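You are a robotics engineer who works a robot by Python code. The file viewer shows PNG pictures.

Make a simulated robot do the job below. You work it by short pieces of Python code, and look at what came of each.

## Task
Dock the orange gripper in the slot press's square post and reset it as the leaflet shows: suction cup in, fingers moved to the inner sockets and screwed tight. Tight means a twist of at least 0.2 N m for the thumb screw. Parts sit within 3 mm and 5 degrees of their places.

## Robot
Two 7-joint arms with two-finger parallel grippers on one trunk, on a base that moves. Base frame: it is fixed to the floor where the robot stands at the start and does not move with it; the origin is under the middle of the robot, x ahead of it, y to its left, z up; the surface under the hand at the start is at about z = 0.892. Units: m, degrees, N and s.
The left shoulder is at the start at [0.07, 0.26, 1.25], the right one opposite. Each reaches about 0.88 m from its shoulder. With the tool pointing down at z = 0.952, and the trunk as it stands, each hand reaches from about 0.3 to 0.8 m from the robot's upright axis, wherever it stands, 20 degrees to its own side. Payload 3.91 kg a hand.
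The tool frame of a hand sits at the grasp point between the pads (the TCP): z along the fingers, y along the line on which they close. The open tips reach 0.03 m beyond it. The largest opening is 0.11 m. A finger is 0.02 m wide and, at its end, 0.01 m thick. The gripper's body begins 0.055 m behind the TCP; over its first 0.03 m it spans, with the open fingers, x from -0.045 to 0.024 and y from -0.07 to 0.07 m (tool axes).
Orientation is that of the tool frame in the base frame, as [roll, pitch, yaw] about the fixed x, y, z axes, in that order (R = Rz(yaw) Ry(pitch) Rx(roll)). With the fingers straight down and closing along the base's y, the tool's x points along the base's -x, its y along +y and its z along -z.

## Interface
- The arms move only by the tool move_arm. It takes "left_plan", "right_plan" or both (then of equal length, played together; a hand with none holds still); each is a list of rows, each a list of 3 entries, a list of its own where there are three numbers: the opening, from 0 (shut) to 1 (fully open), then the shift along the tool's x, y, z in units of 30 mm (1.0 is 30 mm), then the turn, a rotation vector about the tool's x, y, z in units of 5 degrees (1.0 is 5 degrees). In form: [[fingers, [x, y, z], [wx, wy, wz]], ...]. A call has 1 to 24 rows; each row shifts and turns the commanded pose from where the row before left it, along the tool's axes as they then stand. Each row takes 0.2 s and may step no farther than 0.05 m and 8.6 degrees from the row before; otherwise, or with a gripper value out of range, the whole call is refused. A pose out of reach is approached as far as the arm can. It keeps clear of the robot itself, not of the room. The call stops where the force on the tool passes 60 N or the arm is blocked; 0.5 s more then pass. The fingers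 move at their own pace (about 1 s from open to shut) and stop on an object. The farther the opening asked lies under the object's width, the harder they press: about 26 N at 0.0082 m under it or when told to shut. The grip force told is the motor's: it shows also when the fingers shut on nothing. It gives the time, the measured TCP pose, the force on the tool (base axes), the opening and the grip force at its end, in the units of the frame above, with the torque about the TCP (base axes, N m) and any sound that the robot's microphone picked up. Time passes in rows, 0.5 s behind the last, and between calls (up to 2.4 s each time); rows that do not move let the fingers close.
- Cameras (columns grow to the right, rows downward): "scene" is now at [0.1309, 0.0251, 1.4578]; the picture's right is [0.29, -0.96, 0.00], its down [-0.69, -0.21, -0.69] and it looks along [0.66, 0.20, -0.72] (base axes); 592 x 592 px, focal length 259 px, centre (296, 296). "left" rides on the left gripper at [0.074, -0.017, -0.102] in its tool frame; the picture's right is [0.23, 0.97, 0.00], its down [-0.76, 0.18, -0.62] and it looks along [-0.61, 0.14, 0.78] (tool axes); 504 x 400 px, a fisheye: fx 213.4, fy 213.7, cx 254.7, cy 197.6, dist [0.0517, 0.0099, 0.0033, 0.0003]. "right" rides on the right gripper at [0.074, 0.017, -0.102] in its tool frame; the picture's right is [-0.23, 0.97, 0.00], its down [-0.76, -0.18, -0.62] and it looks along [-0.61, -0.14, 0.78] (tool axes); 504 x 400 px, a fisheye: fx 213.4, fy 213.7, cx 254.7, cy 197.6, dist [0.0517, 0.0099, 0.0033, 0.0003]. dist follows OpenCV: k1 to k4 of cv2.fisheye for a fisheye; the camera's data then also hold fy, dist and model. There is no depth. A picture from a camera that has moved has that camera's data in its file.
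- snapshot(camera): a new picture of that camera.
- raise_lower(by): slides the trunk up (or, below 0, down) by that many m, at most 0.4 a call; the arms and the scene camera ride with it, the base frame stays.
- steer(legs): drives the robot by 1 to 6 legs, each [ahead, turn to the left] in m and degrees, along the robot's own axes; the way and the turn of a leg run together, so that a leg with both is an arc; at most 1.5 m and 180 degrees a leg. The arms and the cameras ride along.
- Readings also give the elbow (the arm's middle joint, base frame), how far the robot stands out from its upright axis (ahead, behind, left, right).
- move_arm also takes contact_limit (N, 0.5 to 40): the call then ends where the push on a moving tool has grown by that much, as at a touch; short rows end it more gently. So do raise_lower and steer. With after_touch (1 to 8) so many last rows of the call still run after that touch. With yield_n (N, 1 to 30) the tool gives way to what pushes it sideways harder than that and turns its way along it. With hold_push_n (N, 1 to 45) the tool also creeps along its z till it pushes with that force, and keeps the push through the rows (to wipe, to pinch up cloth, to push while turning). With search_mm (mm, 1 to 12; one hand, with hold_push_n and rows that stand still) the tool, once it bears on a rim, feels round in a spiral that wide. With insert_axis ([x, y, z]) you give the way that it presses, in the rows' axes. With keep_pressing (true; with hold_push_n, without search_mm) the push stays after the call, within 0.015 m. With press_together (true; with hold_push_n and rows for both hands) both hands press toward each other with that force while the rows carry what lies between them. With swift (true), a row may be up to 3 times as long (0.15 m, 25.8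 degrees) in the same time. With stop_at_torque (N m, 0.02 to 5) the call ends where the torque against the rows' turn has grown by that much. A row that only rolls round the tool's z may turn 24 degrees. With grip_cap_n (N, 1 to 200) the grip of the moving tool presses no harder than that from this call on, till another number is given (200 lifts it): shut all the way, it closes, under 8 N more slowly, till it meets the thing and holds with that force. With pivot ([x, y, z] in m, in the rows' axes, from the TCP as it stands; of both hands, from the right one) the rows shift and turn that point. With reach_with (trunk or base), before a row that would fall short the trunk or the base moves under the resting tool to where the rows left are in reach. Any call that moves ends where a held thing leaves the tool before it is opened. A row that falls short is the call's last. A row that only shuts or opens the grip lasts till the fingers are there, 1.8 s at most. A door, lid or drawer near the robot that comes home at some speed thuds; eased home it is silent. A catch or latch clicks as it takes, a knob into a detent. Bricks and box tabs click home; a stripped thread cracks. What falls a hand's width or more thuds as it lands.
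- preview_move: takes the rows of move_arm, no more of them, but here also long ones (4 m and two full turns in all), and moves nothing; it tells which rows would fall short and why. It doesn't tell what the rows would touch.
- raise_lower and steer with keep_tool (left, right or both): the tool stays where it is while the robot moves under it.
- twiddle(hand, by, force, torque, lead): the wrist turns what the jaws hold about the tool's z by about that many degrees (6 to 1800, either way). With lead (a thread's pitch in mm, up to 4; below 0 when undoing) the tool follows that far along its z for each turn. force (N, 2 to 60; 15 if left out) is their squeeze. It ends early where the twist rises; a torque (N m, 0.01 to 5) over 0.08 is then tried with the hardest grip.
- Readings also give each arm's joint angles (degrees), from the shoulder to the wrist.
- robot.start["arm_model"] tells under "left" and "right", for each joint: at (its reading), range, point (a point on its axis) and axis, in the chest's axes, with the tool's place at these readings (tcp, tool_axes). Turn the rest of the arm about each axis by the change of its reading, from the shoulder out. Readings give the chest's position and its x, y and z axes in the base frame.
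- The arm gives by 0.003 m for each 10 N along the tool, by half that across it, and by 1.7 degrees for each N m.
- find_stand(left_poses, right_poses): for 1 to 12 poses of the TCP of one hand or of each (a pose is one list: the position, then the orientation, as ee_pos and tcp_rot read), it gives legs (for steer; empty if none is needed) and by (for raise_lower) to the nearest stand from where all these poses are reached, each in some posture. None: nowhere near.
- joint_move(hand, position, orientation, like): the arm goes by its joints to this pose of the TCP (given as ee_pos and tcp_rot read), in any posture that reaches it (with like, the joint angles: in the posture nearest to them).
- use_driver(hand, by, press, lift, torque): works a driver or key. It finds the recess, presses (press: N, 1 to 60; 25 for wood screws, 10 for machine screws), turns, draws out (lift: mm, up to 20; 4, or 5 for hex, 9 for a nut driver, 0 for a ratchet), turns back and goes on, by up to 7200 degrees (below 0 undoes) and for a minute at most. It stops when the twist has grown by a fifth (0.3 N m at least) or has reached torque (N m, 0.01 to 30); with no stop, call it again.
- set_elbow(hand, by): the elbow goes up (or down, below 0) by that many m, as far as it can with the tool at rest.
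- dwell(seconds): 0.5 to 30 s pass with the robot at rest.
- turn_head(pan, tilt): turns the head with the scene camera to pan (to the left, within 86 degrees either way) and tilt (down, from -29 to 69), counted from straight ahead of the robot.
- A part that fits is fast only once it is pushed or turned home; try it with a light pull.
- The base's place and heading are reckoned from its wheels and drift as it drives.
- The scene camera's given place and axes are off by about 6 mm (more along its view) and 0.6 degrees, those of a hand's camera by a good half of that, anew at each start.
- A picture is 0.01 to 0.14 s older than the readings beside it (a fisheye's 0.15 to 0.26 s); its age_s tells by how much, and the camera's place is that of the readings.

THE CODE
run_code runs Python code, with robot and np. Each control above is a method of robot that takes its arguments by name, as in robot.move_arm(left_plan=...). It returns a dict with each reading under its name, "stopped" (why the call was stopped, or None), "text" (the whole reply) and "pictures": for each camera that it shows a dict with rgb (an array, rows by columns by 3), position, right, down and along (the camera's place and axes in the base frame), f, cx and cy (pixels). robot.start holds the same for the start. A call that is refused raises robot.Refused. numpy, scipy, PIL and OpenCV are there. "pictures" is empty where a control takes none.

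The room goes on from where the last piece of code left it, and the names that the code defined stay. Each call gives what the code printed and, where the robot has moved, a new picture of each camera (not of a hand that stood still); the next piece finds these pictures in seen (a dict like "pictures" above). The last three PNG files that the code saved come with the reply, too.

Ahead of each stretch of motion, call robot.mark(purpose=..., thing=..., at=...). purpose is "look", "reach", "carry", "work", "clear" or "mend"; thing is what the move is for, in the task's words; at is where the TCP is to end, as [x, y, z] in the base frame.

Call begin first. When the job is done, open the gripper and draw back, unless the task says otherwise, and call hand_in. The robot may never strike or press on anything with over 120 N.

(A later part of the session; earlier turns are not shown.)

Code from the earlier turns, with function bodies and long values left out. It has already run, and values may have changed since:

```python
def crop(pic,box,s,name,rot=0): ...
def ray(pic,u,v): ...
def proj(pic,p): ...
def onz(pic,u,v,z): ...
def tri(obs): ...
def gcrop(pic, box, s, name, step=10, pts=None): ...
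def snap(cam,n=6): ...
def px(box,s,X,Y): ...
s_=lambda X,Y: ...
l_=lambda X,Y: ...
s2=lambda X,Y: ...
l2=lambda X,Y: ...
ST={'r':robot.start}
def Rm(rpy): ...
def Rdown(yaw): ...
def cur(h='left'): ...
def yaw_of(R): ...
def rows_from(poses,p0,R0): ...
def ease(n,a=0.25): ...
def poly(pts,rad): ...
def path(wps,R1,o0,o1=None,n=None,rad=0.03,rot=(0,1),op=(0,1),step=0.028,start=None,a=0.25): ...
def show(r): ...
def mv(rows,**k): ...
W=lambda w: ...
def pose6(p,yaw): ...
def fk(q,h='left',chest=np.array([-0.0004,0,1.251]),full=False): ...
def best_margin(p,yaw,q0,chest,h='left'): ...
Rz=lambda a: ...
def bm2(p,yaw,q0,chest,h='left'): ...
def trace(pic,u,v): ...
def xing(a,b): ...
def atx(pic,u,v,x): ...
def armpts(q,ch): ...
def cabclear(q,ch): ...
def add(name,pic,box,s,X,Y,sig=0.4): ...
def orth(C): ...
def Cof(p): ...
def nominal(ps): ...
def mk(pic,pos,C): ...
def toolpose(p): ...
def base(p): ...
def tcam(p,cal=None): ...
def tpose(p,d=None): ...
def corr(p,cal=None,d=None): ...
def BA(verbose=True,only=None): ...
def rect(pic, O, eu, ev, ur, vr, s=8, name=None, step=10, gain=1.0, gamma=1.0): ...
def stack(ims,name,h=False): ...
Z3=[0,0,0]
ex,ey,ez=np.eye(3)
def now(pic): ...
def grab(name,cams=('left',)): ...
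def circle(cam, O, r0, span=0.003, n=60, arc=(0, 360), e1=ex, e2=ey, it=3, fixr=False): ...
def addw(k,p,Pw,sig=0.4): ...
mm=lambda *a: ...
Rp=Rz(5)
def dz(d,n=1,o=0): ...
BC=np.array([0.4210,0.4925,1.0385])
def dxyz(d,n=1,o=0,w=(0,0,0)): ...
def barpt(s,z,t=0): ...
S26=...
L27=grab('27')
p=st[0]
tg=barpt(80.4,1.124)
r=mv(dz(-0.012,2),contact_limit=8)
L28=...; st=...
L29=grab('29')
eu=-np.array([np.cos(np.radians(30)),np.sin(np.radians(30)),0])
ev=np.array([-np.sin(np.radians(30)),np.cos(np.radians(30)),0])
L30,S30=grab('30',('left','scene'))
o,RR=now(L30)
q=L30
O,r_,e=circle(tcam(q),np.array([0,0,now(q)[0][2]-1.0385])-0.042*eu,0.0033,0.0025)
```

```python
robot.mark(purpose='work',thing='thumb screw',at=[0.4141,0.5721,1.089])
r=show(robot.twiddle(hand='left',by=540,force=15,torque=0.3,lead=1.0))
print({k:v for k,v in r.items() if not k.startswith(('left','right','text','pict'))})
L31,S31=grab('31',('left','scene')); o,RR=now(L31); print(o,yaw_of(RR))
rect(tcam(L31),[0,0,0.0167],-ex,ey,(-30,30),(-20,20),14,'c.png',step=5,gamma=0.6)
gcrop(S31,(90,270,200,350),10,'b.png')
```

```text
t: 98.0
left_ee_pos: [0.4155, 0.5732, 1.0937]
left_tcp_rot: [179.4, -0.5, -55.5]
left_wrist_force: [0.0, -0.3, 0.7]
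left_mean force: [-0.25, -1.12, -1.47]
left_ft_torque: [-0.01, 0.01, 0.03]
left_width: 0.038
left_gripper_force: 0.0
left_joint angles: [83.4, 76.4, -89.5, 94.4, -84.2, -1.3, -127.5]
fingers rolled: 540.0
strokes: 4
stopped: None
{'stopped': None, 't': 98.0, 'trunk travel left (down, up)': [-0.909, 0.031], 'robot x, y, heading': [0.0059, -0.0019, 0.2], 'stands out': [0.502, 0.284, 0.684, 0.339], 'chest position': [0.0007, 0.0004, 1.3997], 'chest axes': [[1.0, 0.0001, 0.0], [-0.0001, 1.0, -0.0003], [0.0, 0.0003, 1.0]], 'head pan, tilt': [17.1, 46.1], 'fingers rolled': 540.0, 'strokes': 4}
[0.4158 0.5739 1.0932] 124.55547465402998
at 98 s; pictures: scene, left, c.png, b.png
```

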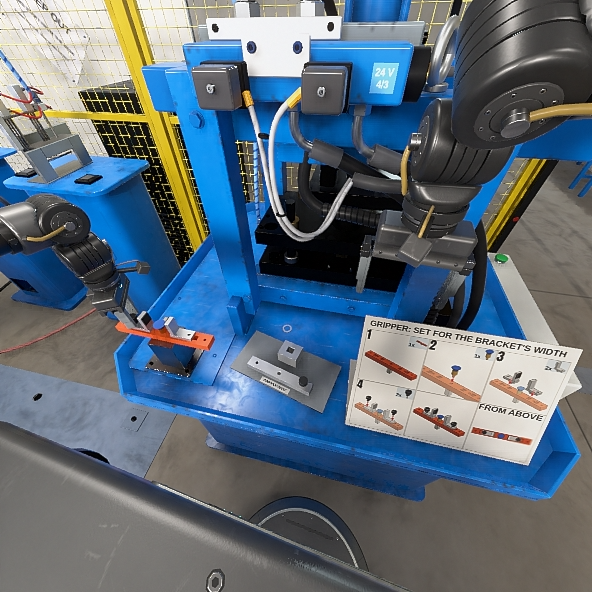

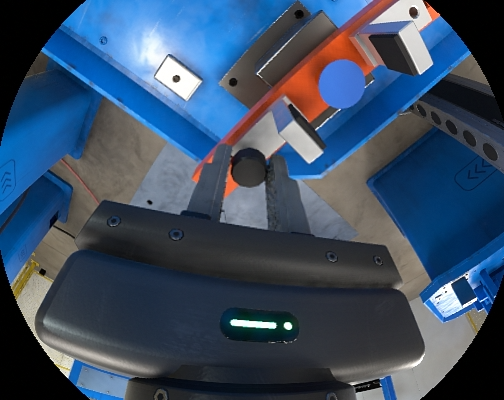

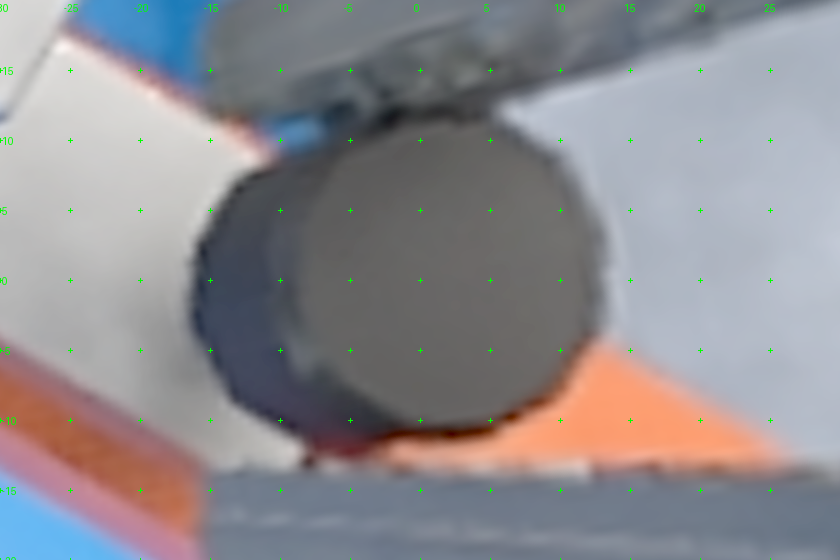

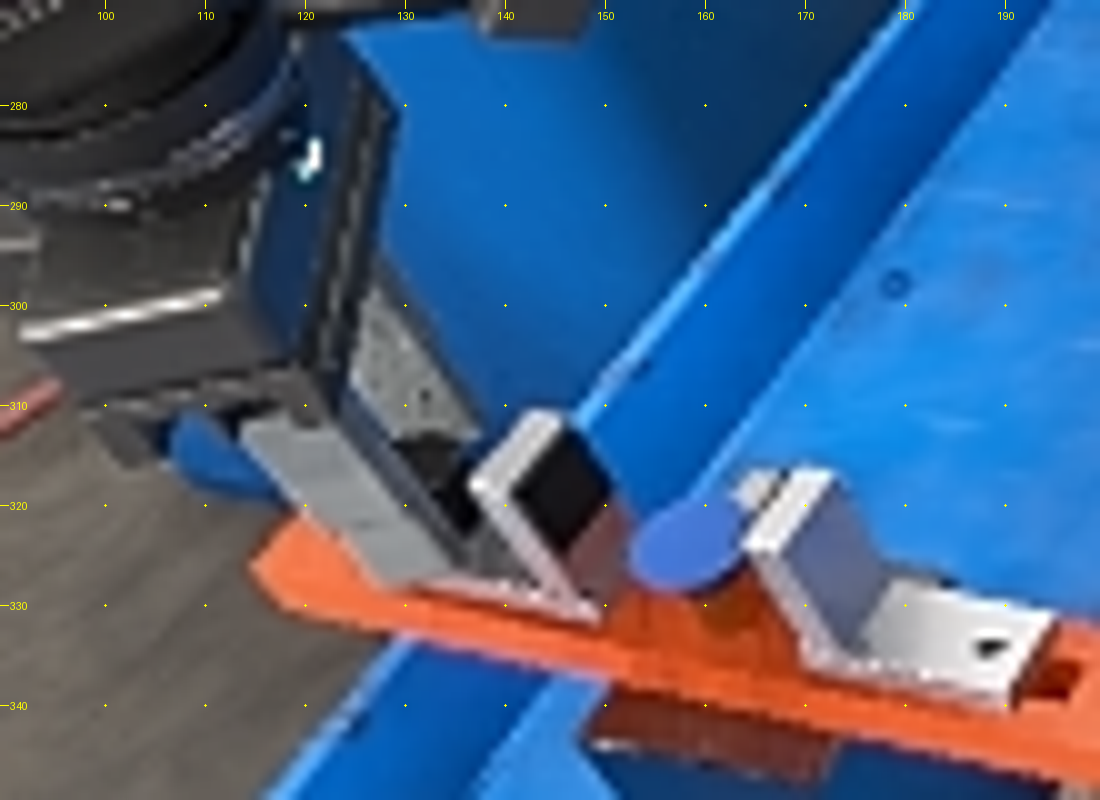

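```python
c31=corr(L31)
O,r_,e=circle(c31,BC+[0,0,0.030],0.015,0.004); print('cup',O,r_,e)
stack([rect(c31,[BC[0],BC[1],z],-Rp[:,1],Rp[:,0],(-140,110),(-40,40),5.5) for z in (1.0205,1.0385,1.0485)],'c.png')
stack([rect(corr(q),BC,-Rp[:,1],Rp[:,0],(-150,150),(-50,50),4.5) for q in (S26,S31)],'b.png')
stack([rect(c31,barpt(80.3,z),-Rp[:,1],Rp[:,0],(-20,20),(-20,25),10,step=5,gamma=0.6) for z in (1.073,1.077,1.081)],'a.png',True)
```

```text
cup [0.4192 0.494  1.0685] 0.015199013404932534 0.07992554234255156
at 98 s; pictures: c.png, b.png, a.png
```

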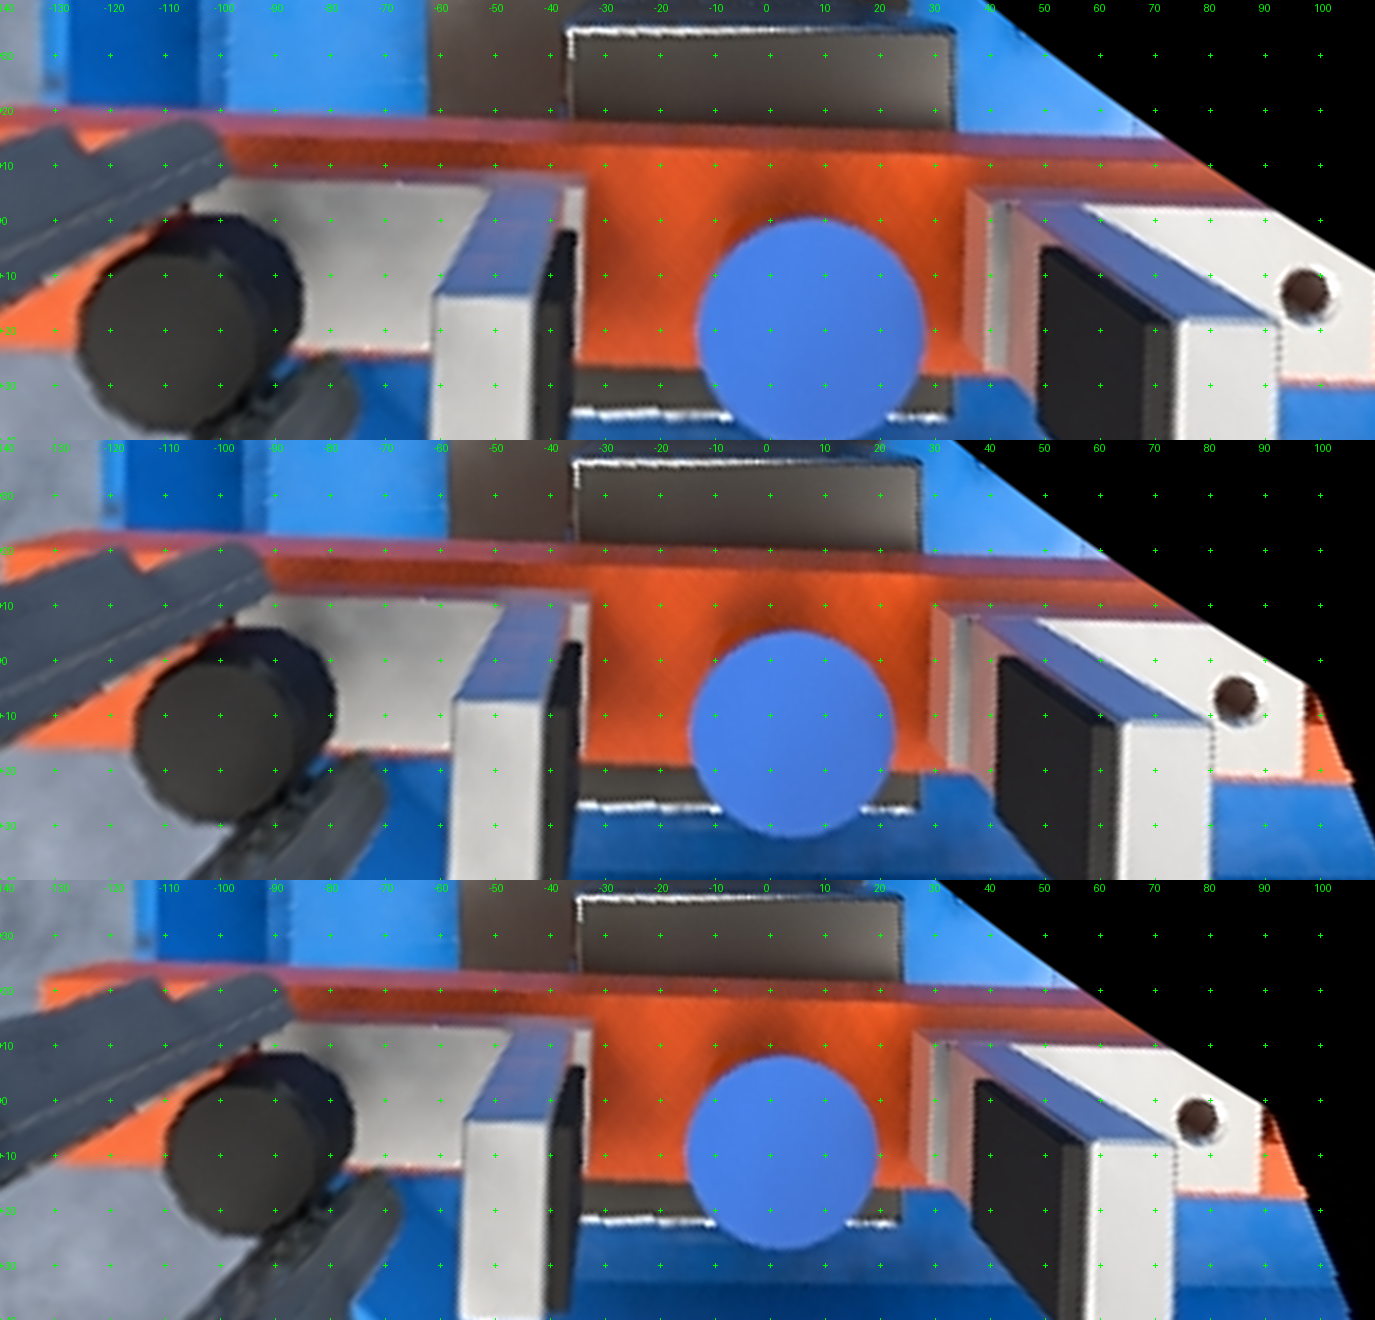

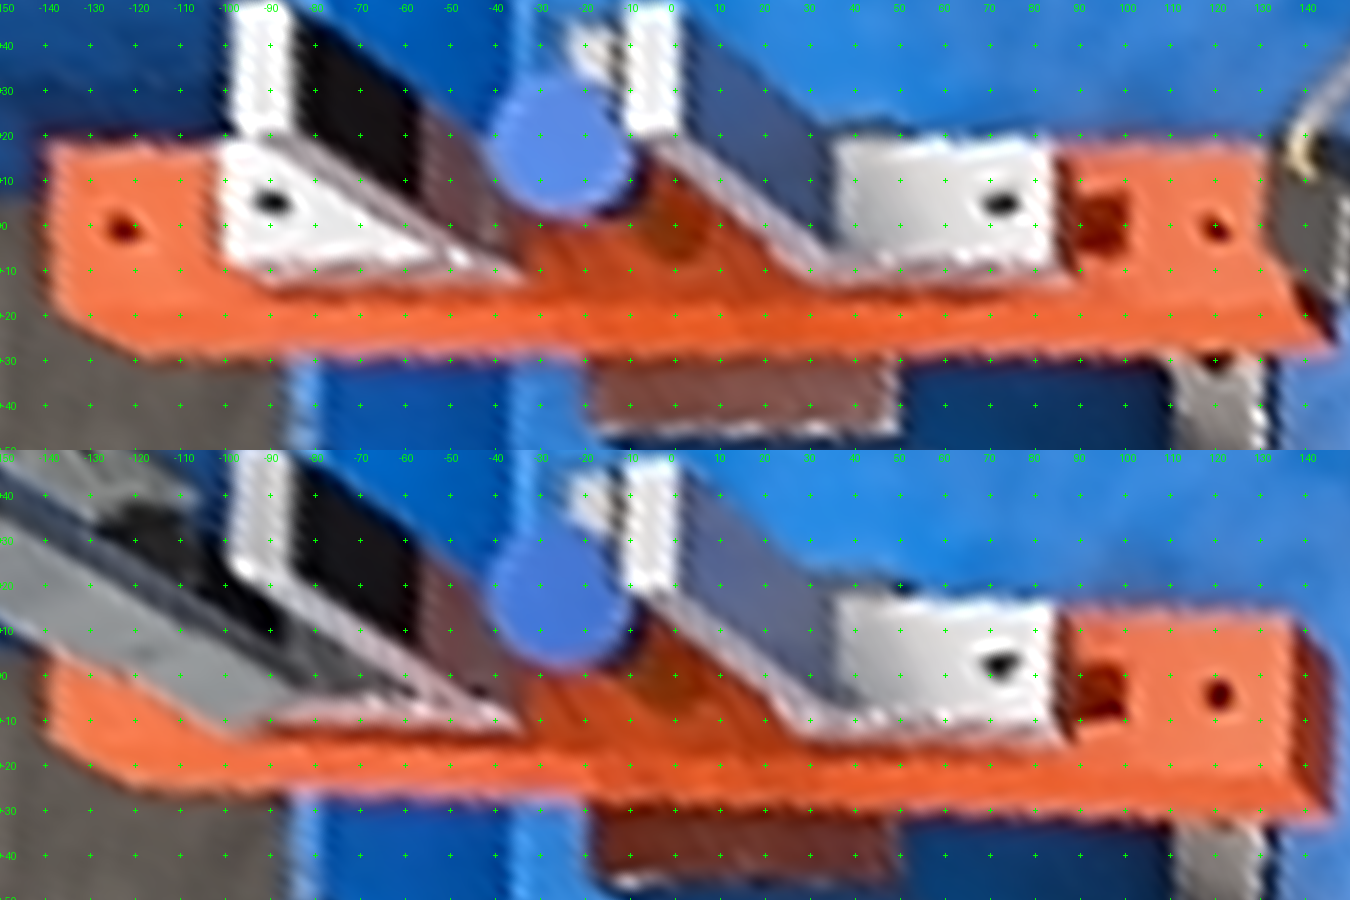

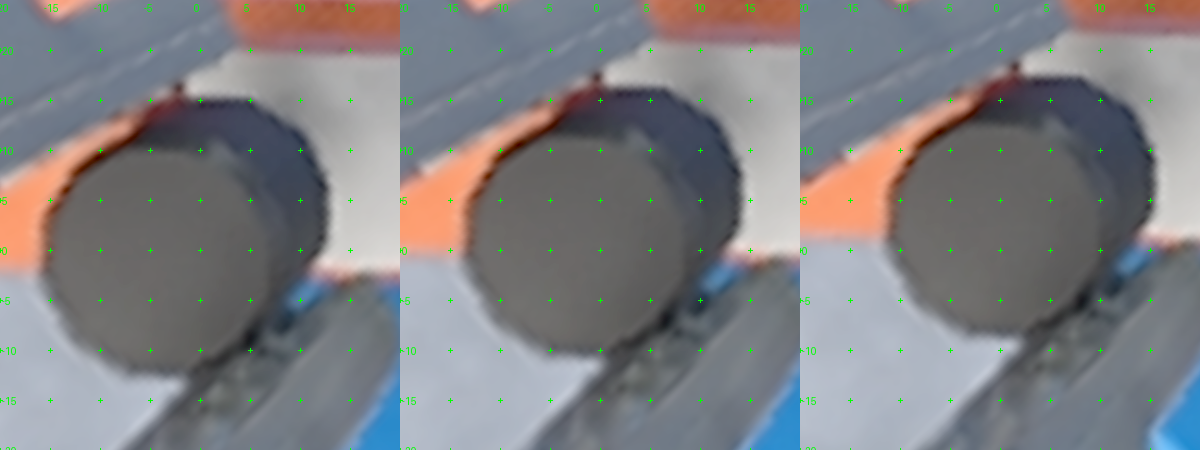

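```python
rows=[[W(0.032),Z3,[0,0,-a/5]] for a in (14,22,24,24,24,24,24,16,8)]
print(robot.preview_move(left_plan=rows)['text'])
robot.mark(purpose='work',thing='thumb screw',at=[0.415,0.5725,1.093])
mv(rows)
L32=grab('32'); o,RR=now(L32); print(o,yaw_of(RR))
def barview(q,z,ur=(-140,-50),vr=(-22,26),s=10,**k): return rect(corr(q),[BC[0],BC[1],z],-Rp[:,1],Rp[:,0],ur,vr,s,step=5,**k)
stack([barview(L30,1.0385),barview(L32,1.0385)],'a.png')
stack([barview(L30,1.077,gamma=0.6),barview(L32,1.077,gamma=0.6)],'b.png')
```

```text
every row is in reach
t: 100.1
left_ee_pos: [0.4143, 0.5721, 1.0931]
left_tcp_rot: [-179.5, 0.3, 124.8]
left_wrist_force: [0.4, 0.8, -0.2]
left_ft_torque: [0.01, -0.04, -0.03]
left_width: 0.0319
left_gripper_force: 0.1
left_joint angles: [94.9, 76.2, -105.5, 95.6, -79.2, 0.8, 54.1]
left joints allow a turn about the tool's z of: [230.0, -120.0]
stopped: None
[0.4145 0.5737 1.0928] -55.16639755367685
at 100 s; pictures: scene, left, a.png, b.png
```

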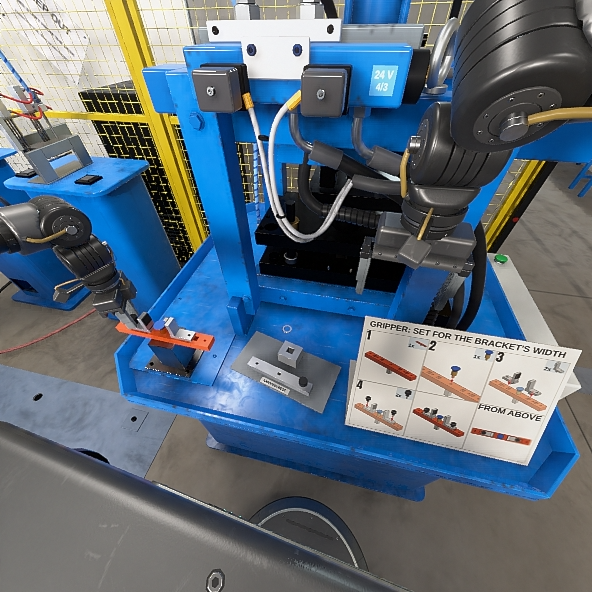

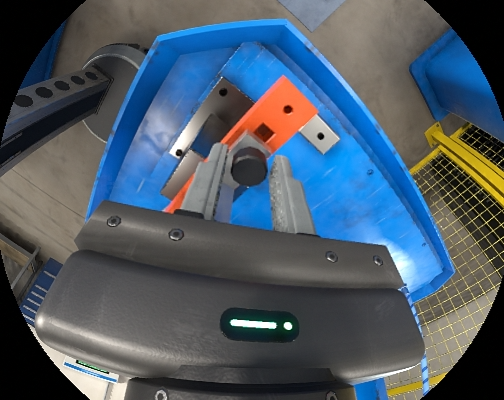

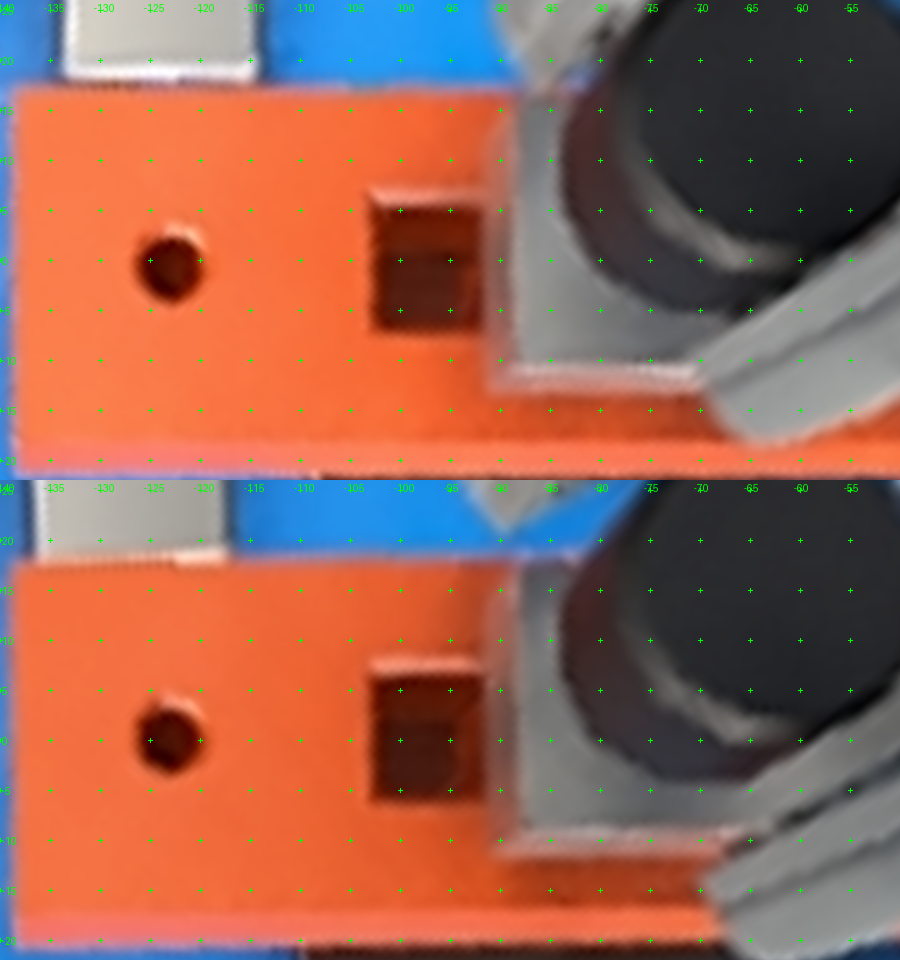

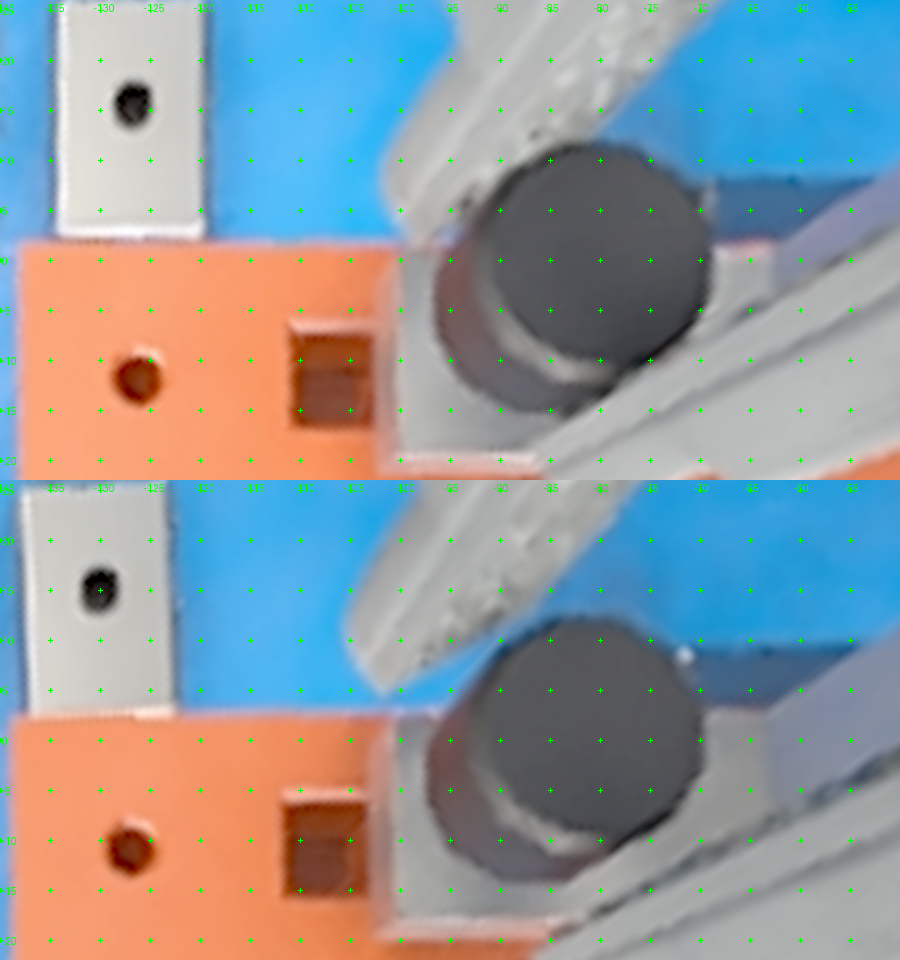

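```python
robot.mark(purpose='work',thing='thumb screw',at=[0.415,0.5725,1.089])
r=show(robot.twiddle(hand='left',by=900,force=15,torque=0.3,lead=1.0))
L33,S33=grab('33',('left','scene')); o,RR=now(L33); print(o,yaw_of(RR))
stack([barview(L31,1.0485,(-120,-20),(-30,26),gamma=0.7),barview(L33,1.0485,(-120,-20),(-30,26),gamma=0.7)],'a.png')
stack([rect(tcam(q),[0,0,0.0167],-ex,ey,(-30,30),(-20,20),12,step=5,gamma=0.6) for q in (L31,L33)],'c.png',True)
```

```text
t: 156.8
left_ee_pos: [0.417, 0.5734, 1.0932]
left_tcp_rot: [179.5, -0.1, -55.9]
left_wrist_force: [0.9, 0.1, 0.3]
left_mean force: [-0.06, -0.49, -1.23]
left_ft_torque: [0.0, 0.0, -0.01]
left_width: 0.0382
left_gripper_force: 0.2
left_joint angles: [80.9, 76.0, -86.7, 94.1, -84.8, -2.2, -128.0]
fingers rolled: 900.0
strokes: 12
stopped: None
[0.417  0.5736 1.093 ] 124.15413310777795
at 157 s; pictures: scene, left, a.png, c.png
```

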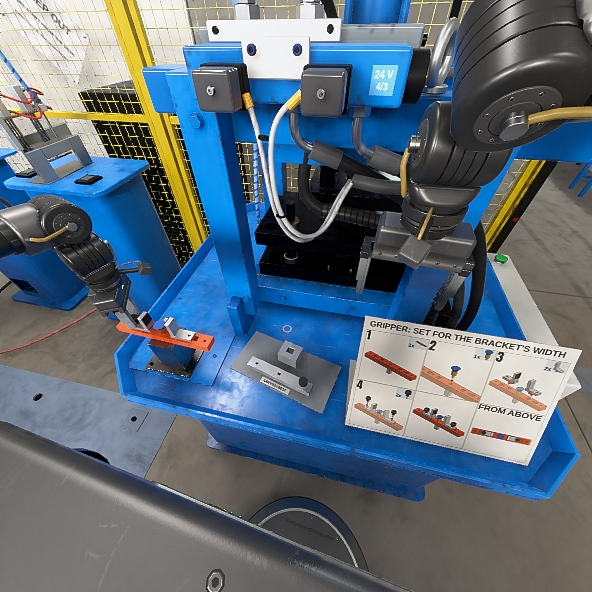

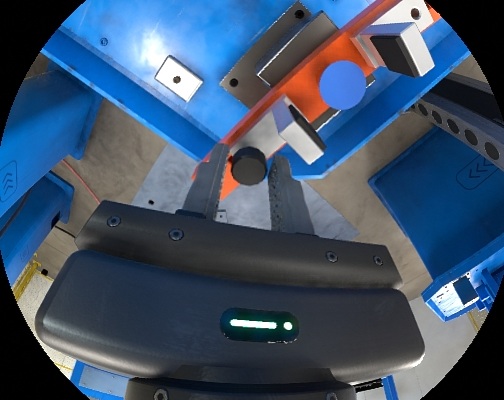

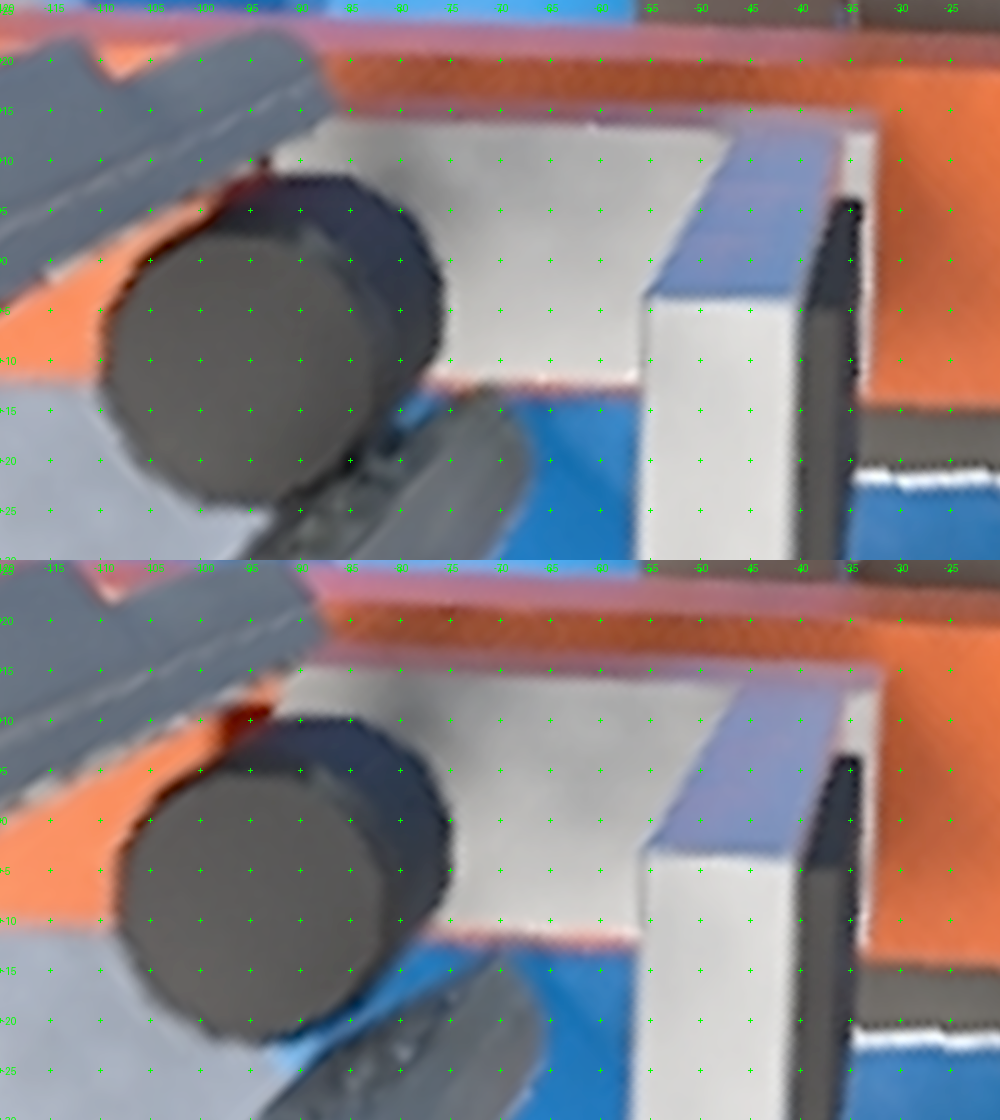

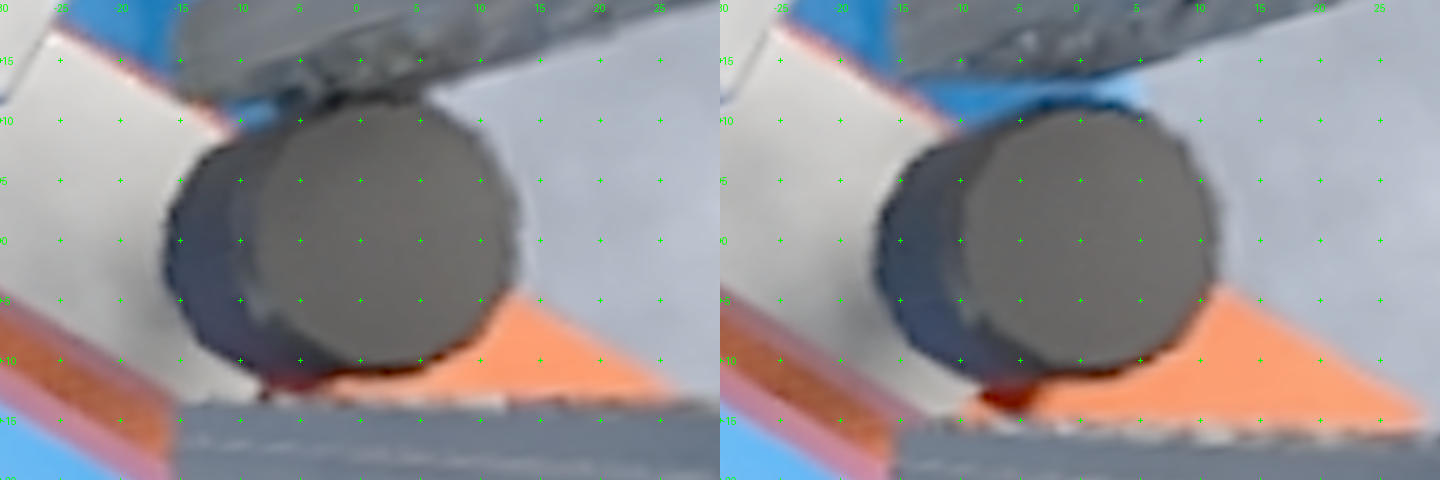

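```python
ANG=[12,22,24,24,24,24,24,24,22,10]
def back(dx=0,dy=0,dzz=0,ang=ANG):
    rows=[[W(0.032),Z3,[0,0,-a/5]] for a in ang]
    if dx or dy or dzz: rows=[[W(0.032),[dx/30,dy/30,dzz/30],[0,0,-1]],[W(0.032),Z3,[0,0,-(ang[0]-5)/5]]]+rows[1:]
    return rows
def brief(r):
    ST['r']=r; print('t',r['t'],r['left_ee_pos'],r['left_tcp_rot'],'F',r['left_wrist_force'],'T',r['left_ft_torque'],'w',r['left_width'],r['left_gripper_force'],r['left_joint angles'],r.get('heard'),r['stopped']); return r
robot.mark(purpose='work',thing='thumb screw',at=[0.416,0.573,1.090])
brief(robot.move_arm(left_plan=back(-0.4,0.3,1.5)+[[0,Z3,Z3]],grip_cap_n=10))
L34=grab('34')
r=brief(robot.move_arm(left_plan=[[0,Z3,[0,0,a/5]] for a in ANG],stop_at_torque=0.12))
L35=grab('35')
stack([barview(L34,1.0385),barview(L34,1.075,gamma=0.6)],'a.png')
```

```text
t 160.3 [0.416, 0.5726, 1.0904] [-179.7, 0.0, 154.2] F [0.2, -0.1, 0.7] T [0.01, -0.03, 0.03] w 0.0238 9.3 [94.6, 75.9, -105.4, 95.6, -79.0, 0.3, 83.7] None None
t 163.3 [0.4159, 0.5728, 1.0901] [179.5, -0.1, -55.9] F [0.5, 0.8, -1.0] T [0.03, 0.0, 0.03] w 0.0238 9.4 [101.8, 75.3, -115.0, 96.1, -76.3, 1.9, -125.4] None None
at 163 s; pictures: scene, left, a.png
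```

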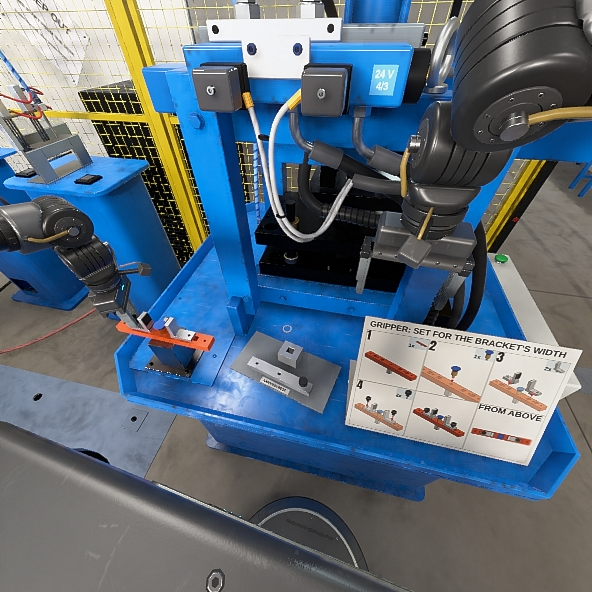

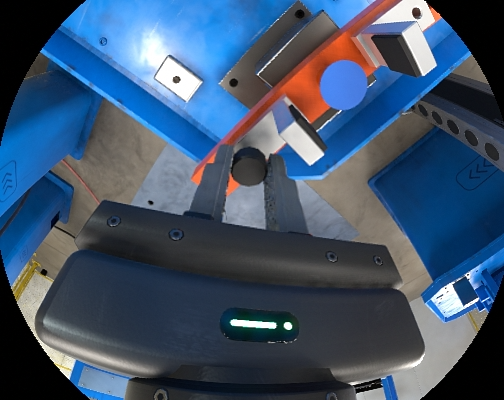

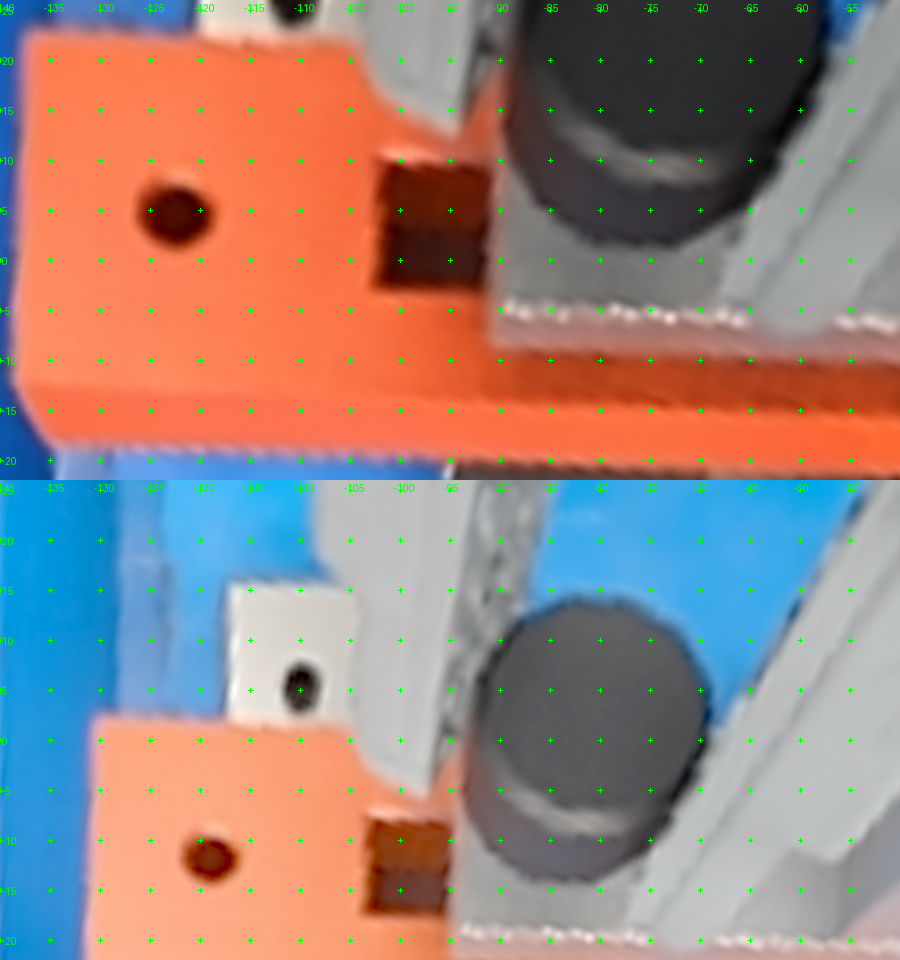

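```python
for i in range(5):
    brief(robot.move_arm(left_plan=[[W(0.032),Z3,Z3]]+back(0,0,0.5)+[[0,Z3,Z3]]))
    r=brief(robot.move_arm(left_plan=[[0,Z3,[0,0,a/5]] for a in ANG],stop_at_torque=0.12))
    if r['stopped'] or abs(r['left_ft_torque'][2])>0.09 or r.get('heard'): break
L36=grab('36')
stack([barview(q,1.0485,(-120,-20),(-30,26),gamma=0.7) for q in (L35,L36)],'a.png')
```

```text
t 167.5 [0.4141, 0.5732, 1.0913] [-179.7, 0.1, 154.1] F [-1.0, 2.8, 1.4] T [-0.01, 0.0, 0.0] w 0.024 10.1 [94.8, 76.1, -105.6, 95.7, -79.0, 0.4, 83.5] None None
t 169.7 [0.4146, 0.5729, 1.0908] [179.9, 0.3, -11.0] F [-1.9, 0.4, 0.9] T [-0.05, -0.05, -0.11] w 0.024 9.9 [97.4, 75.4, -109.6, 95.5, -77.8, 0.8, -81.1] None stopped in row 9 (left hand): the torque grew by the amount asked; the commanded pose is now the measured one
at 170 s; pictures: scene, left, a.png
```

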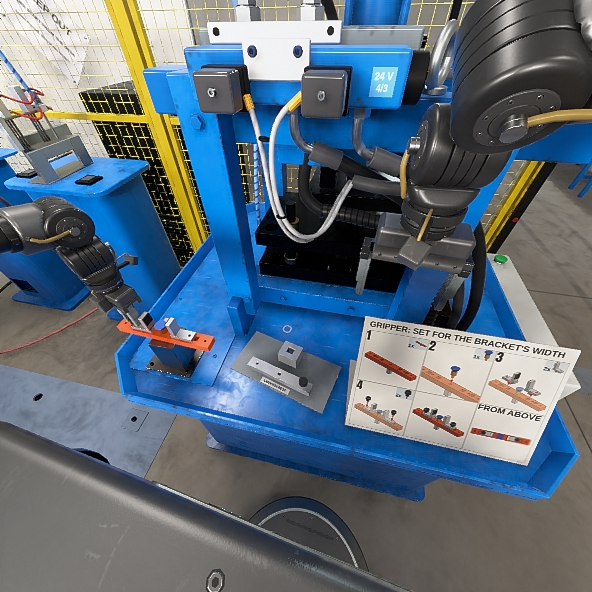

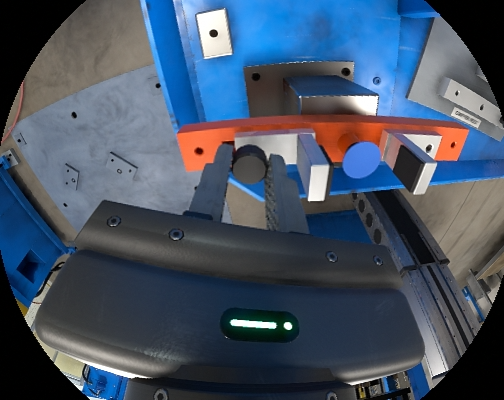

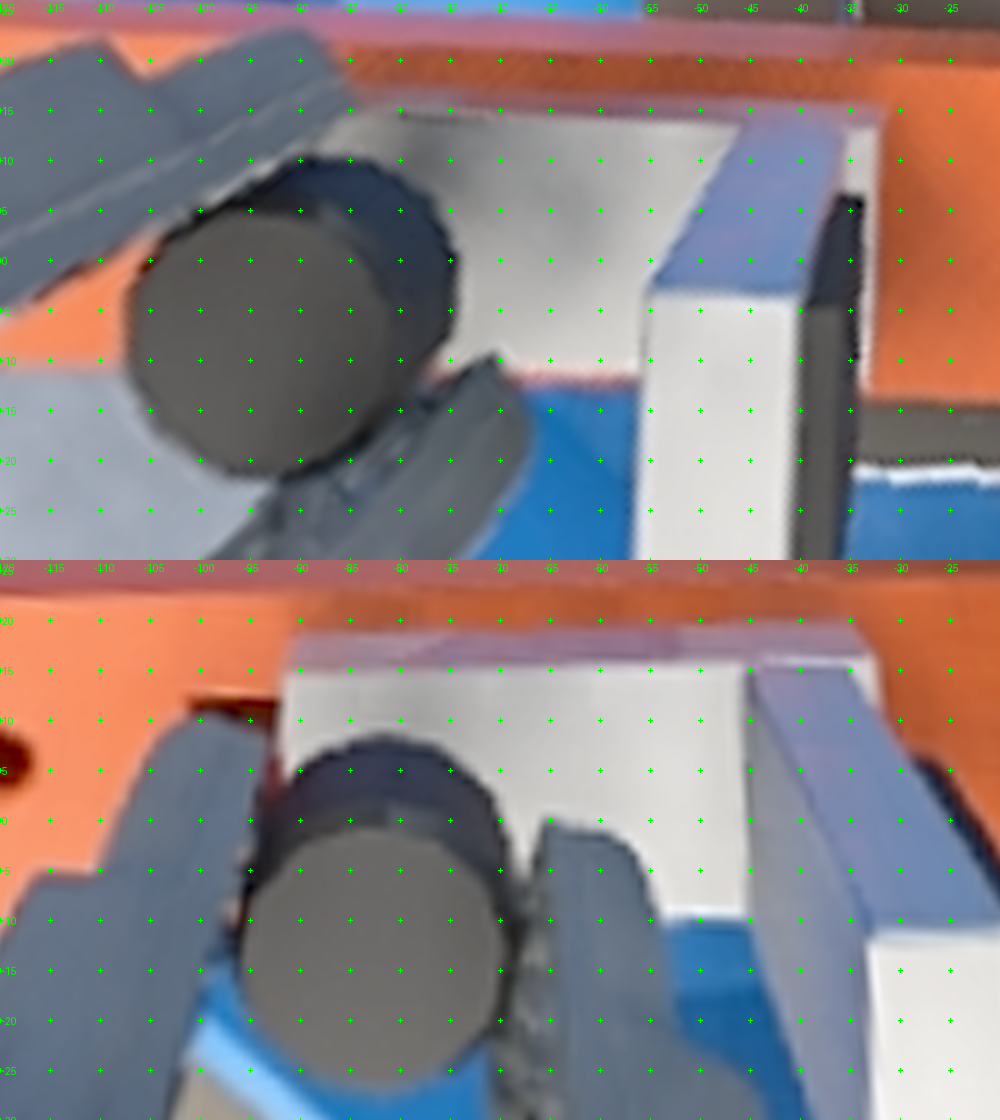

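```python
robot.mark(purpose='work',thing='thumb screw',at=[0.415,0.573,1.0905])
r=brief(robot.move_arm(left_plan=[[0,Z3,Z3]]+[[0,Z3,[0,0,2/5]]]*4,grip_cap_n=200,stop_at_torque=0.5))
```

```text
t 171.1 [0.4179, 0.574, 1.0912] [179.9, 0.4, -18.5] F [1.5, 0.7, 0.7] T [-0.04, 0.03, 0.24] w 0.0235 25.0 [97.4, 75.5, -109.5, 95.5, -77.8, 0.8, -88.8] None None
at 171 s; pictures: scene, left
```

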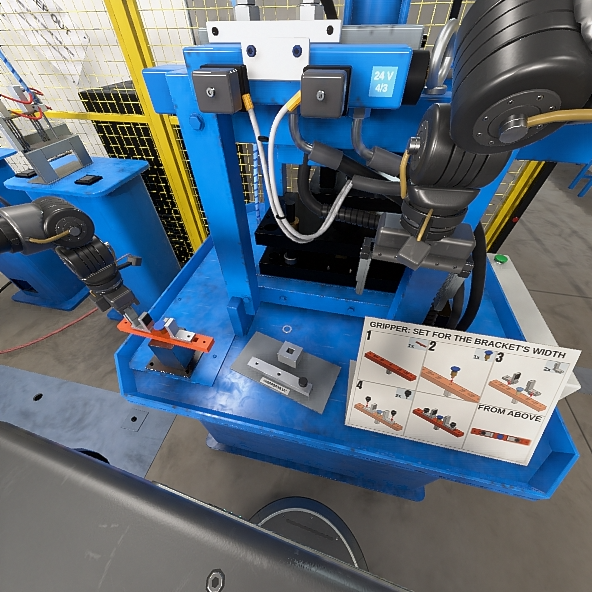

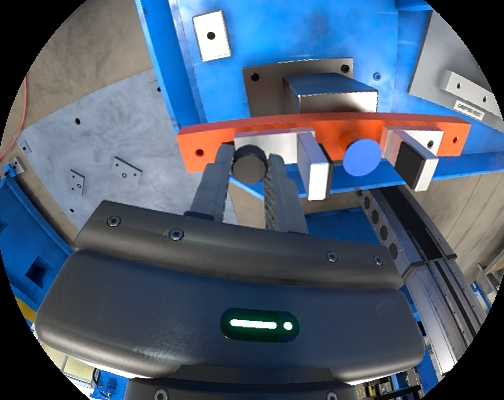

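```python
r=brief(robot.move_arm(left_plan=[[0,Z3,[0,0,2/5]]]*3+[[0,Z3,Z3]],stop_at_torque=0.25))
L37,S37=grab('37',('left','scene'))
stack([rect(corr(q),BC,-Rp[:,1],Rp[:,0],(-150,150),(-50,50),4.5) for q in (S33,S37,L37)],'b.png')
```

```text
t 171.9 [0.418, 0.5741, 1.0912] [180.0, 0.3, -24.1] F [1.7, 2.2, 2.1] T [-0.01, 0.0, 0.31] w 0.0235 24.8 [97.4, 75.4, -109.5, 95.5, -77.8, 0.7, -94.2] None None
at 172 s; pictures: scene, left, b.png
```

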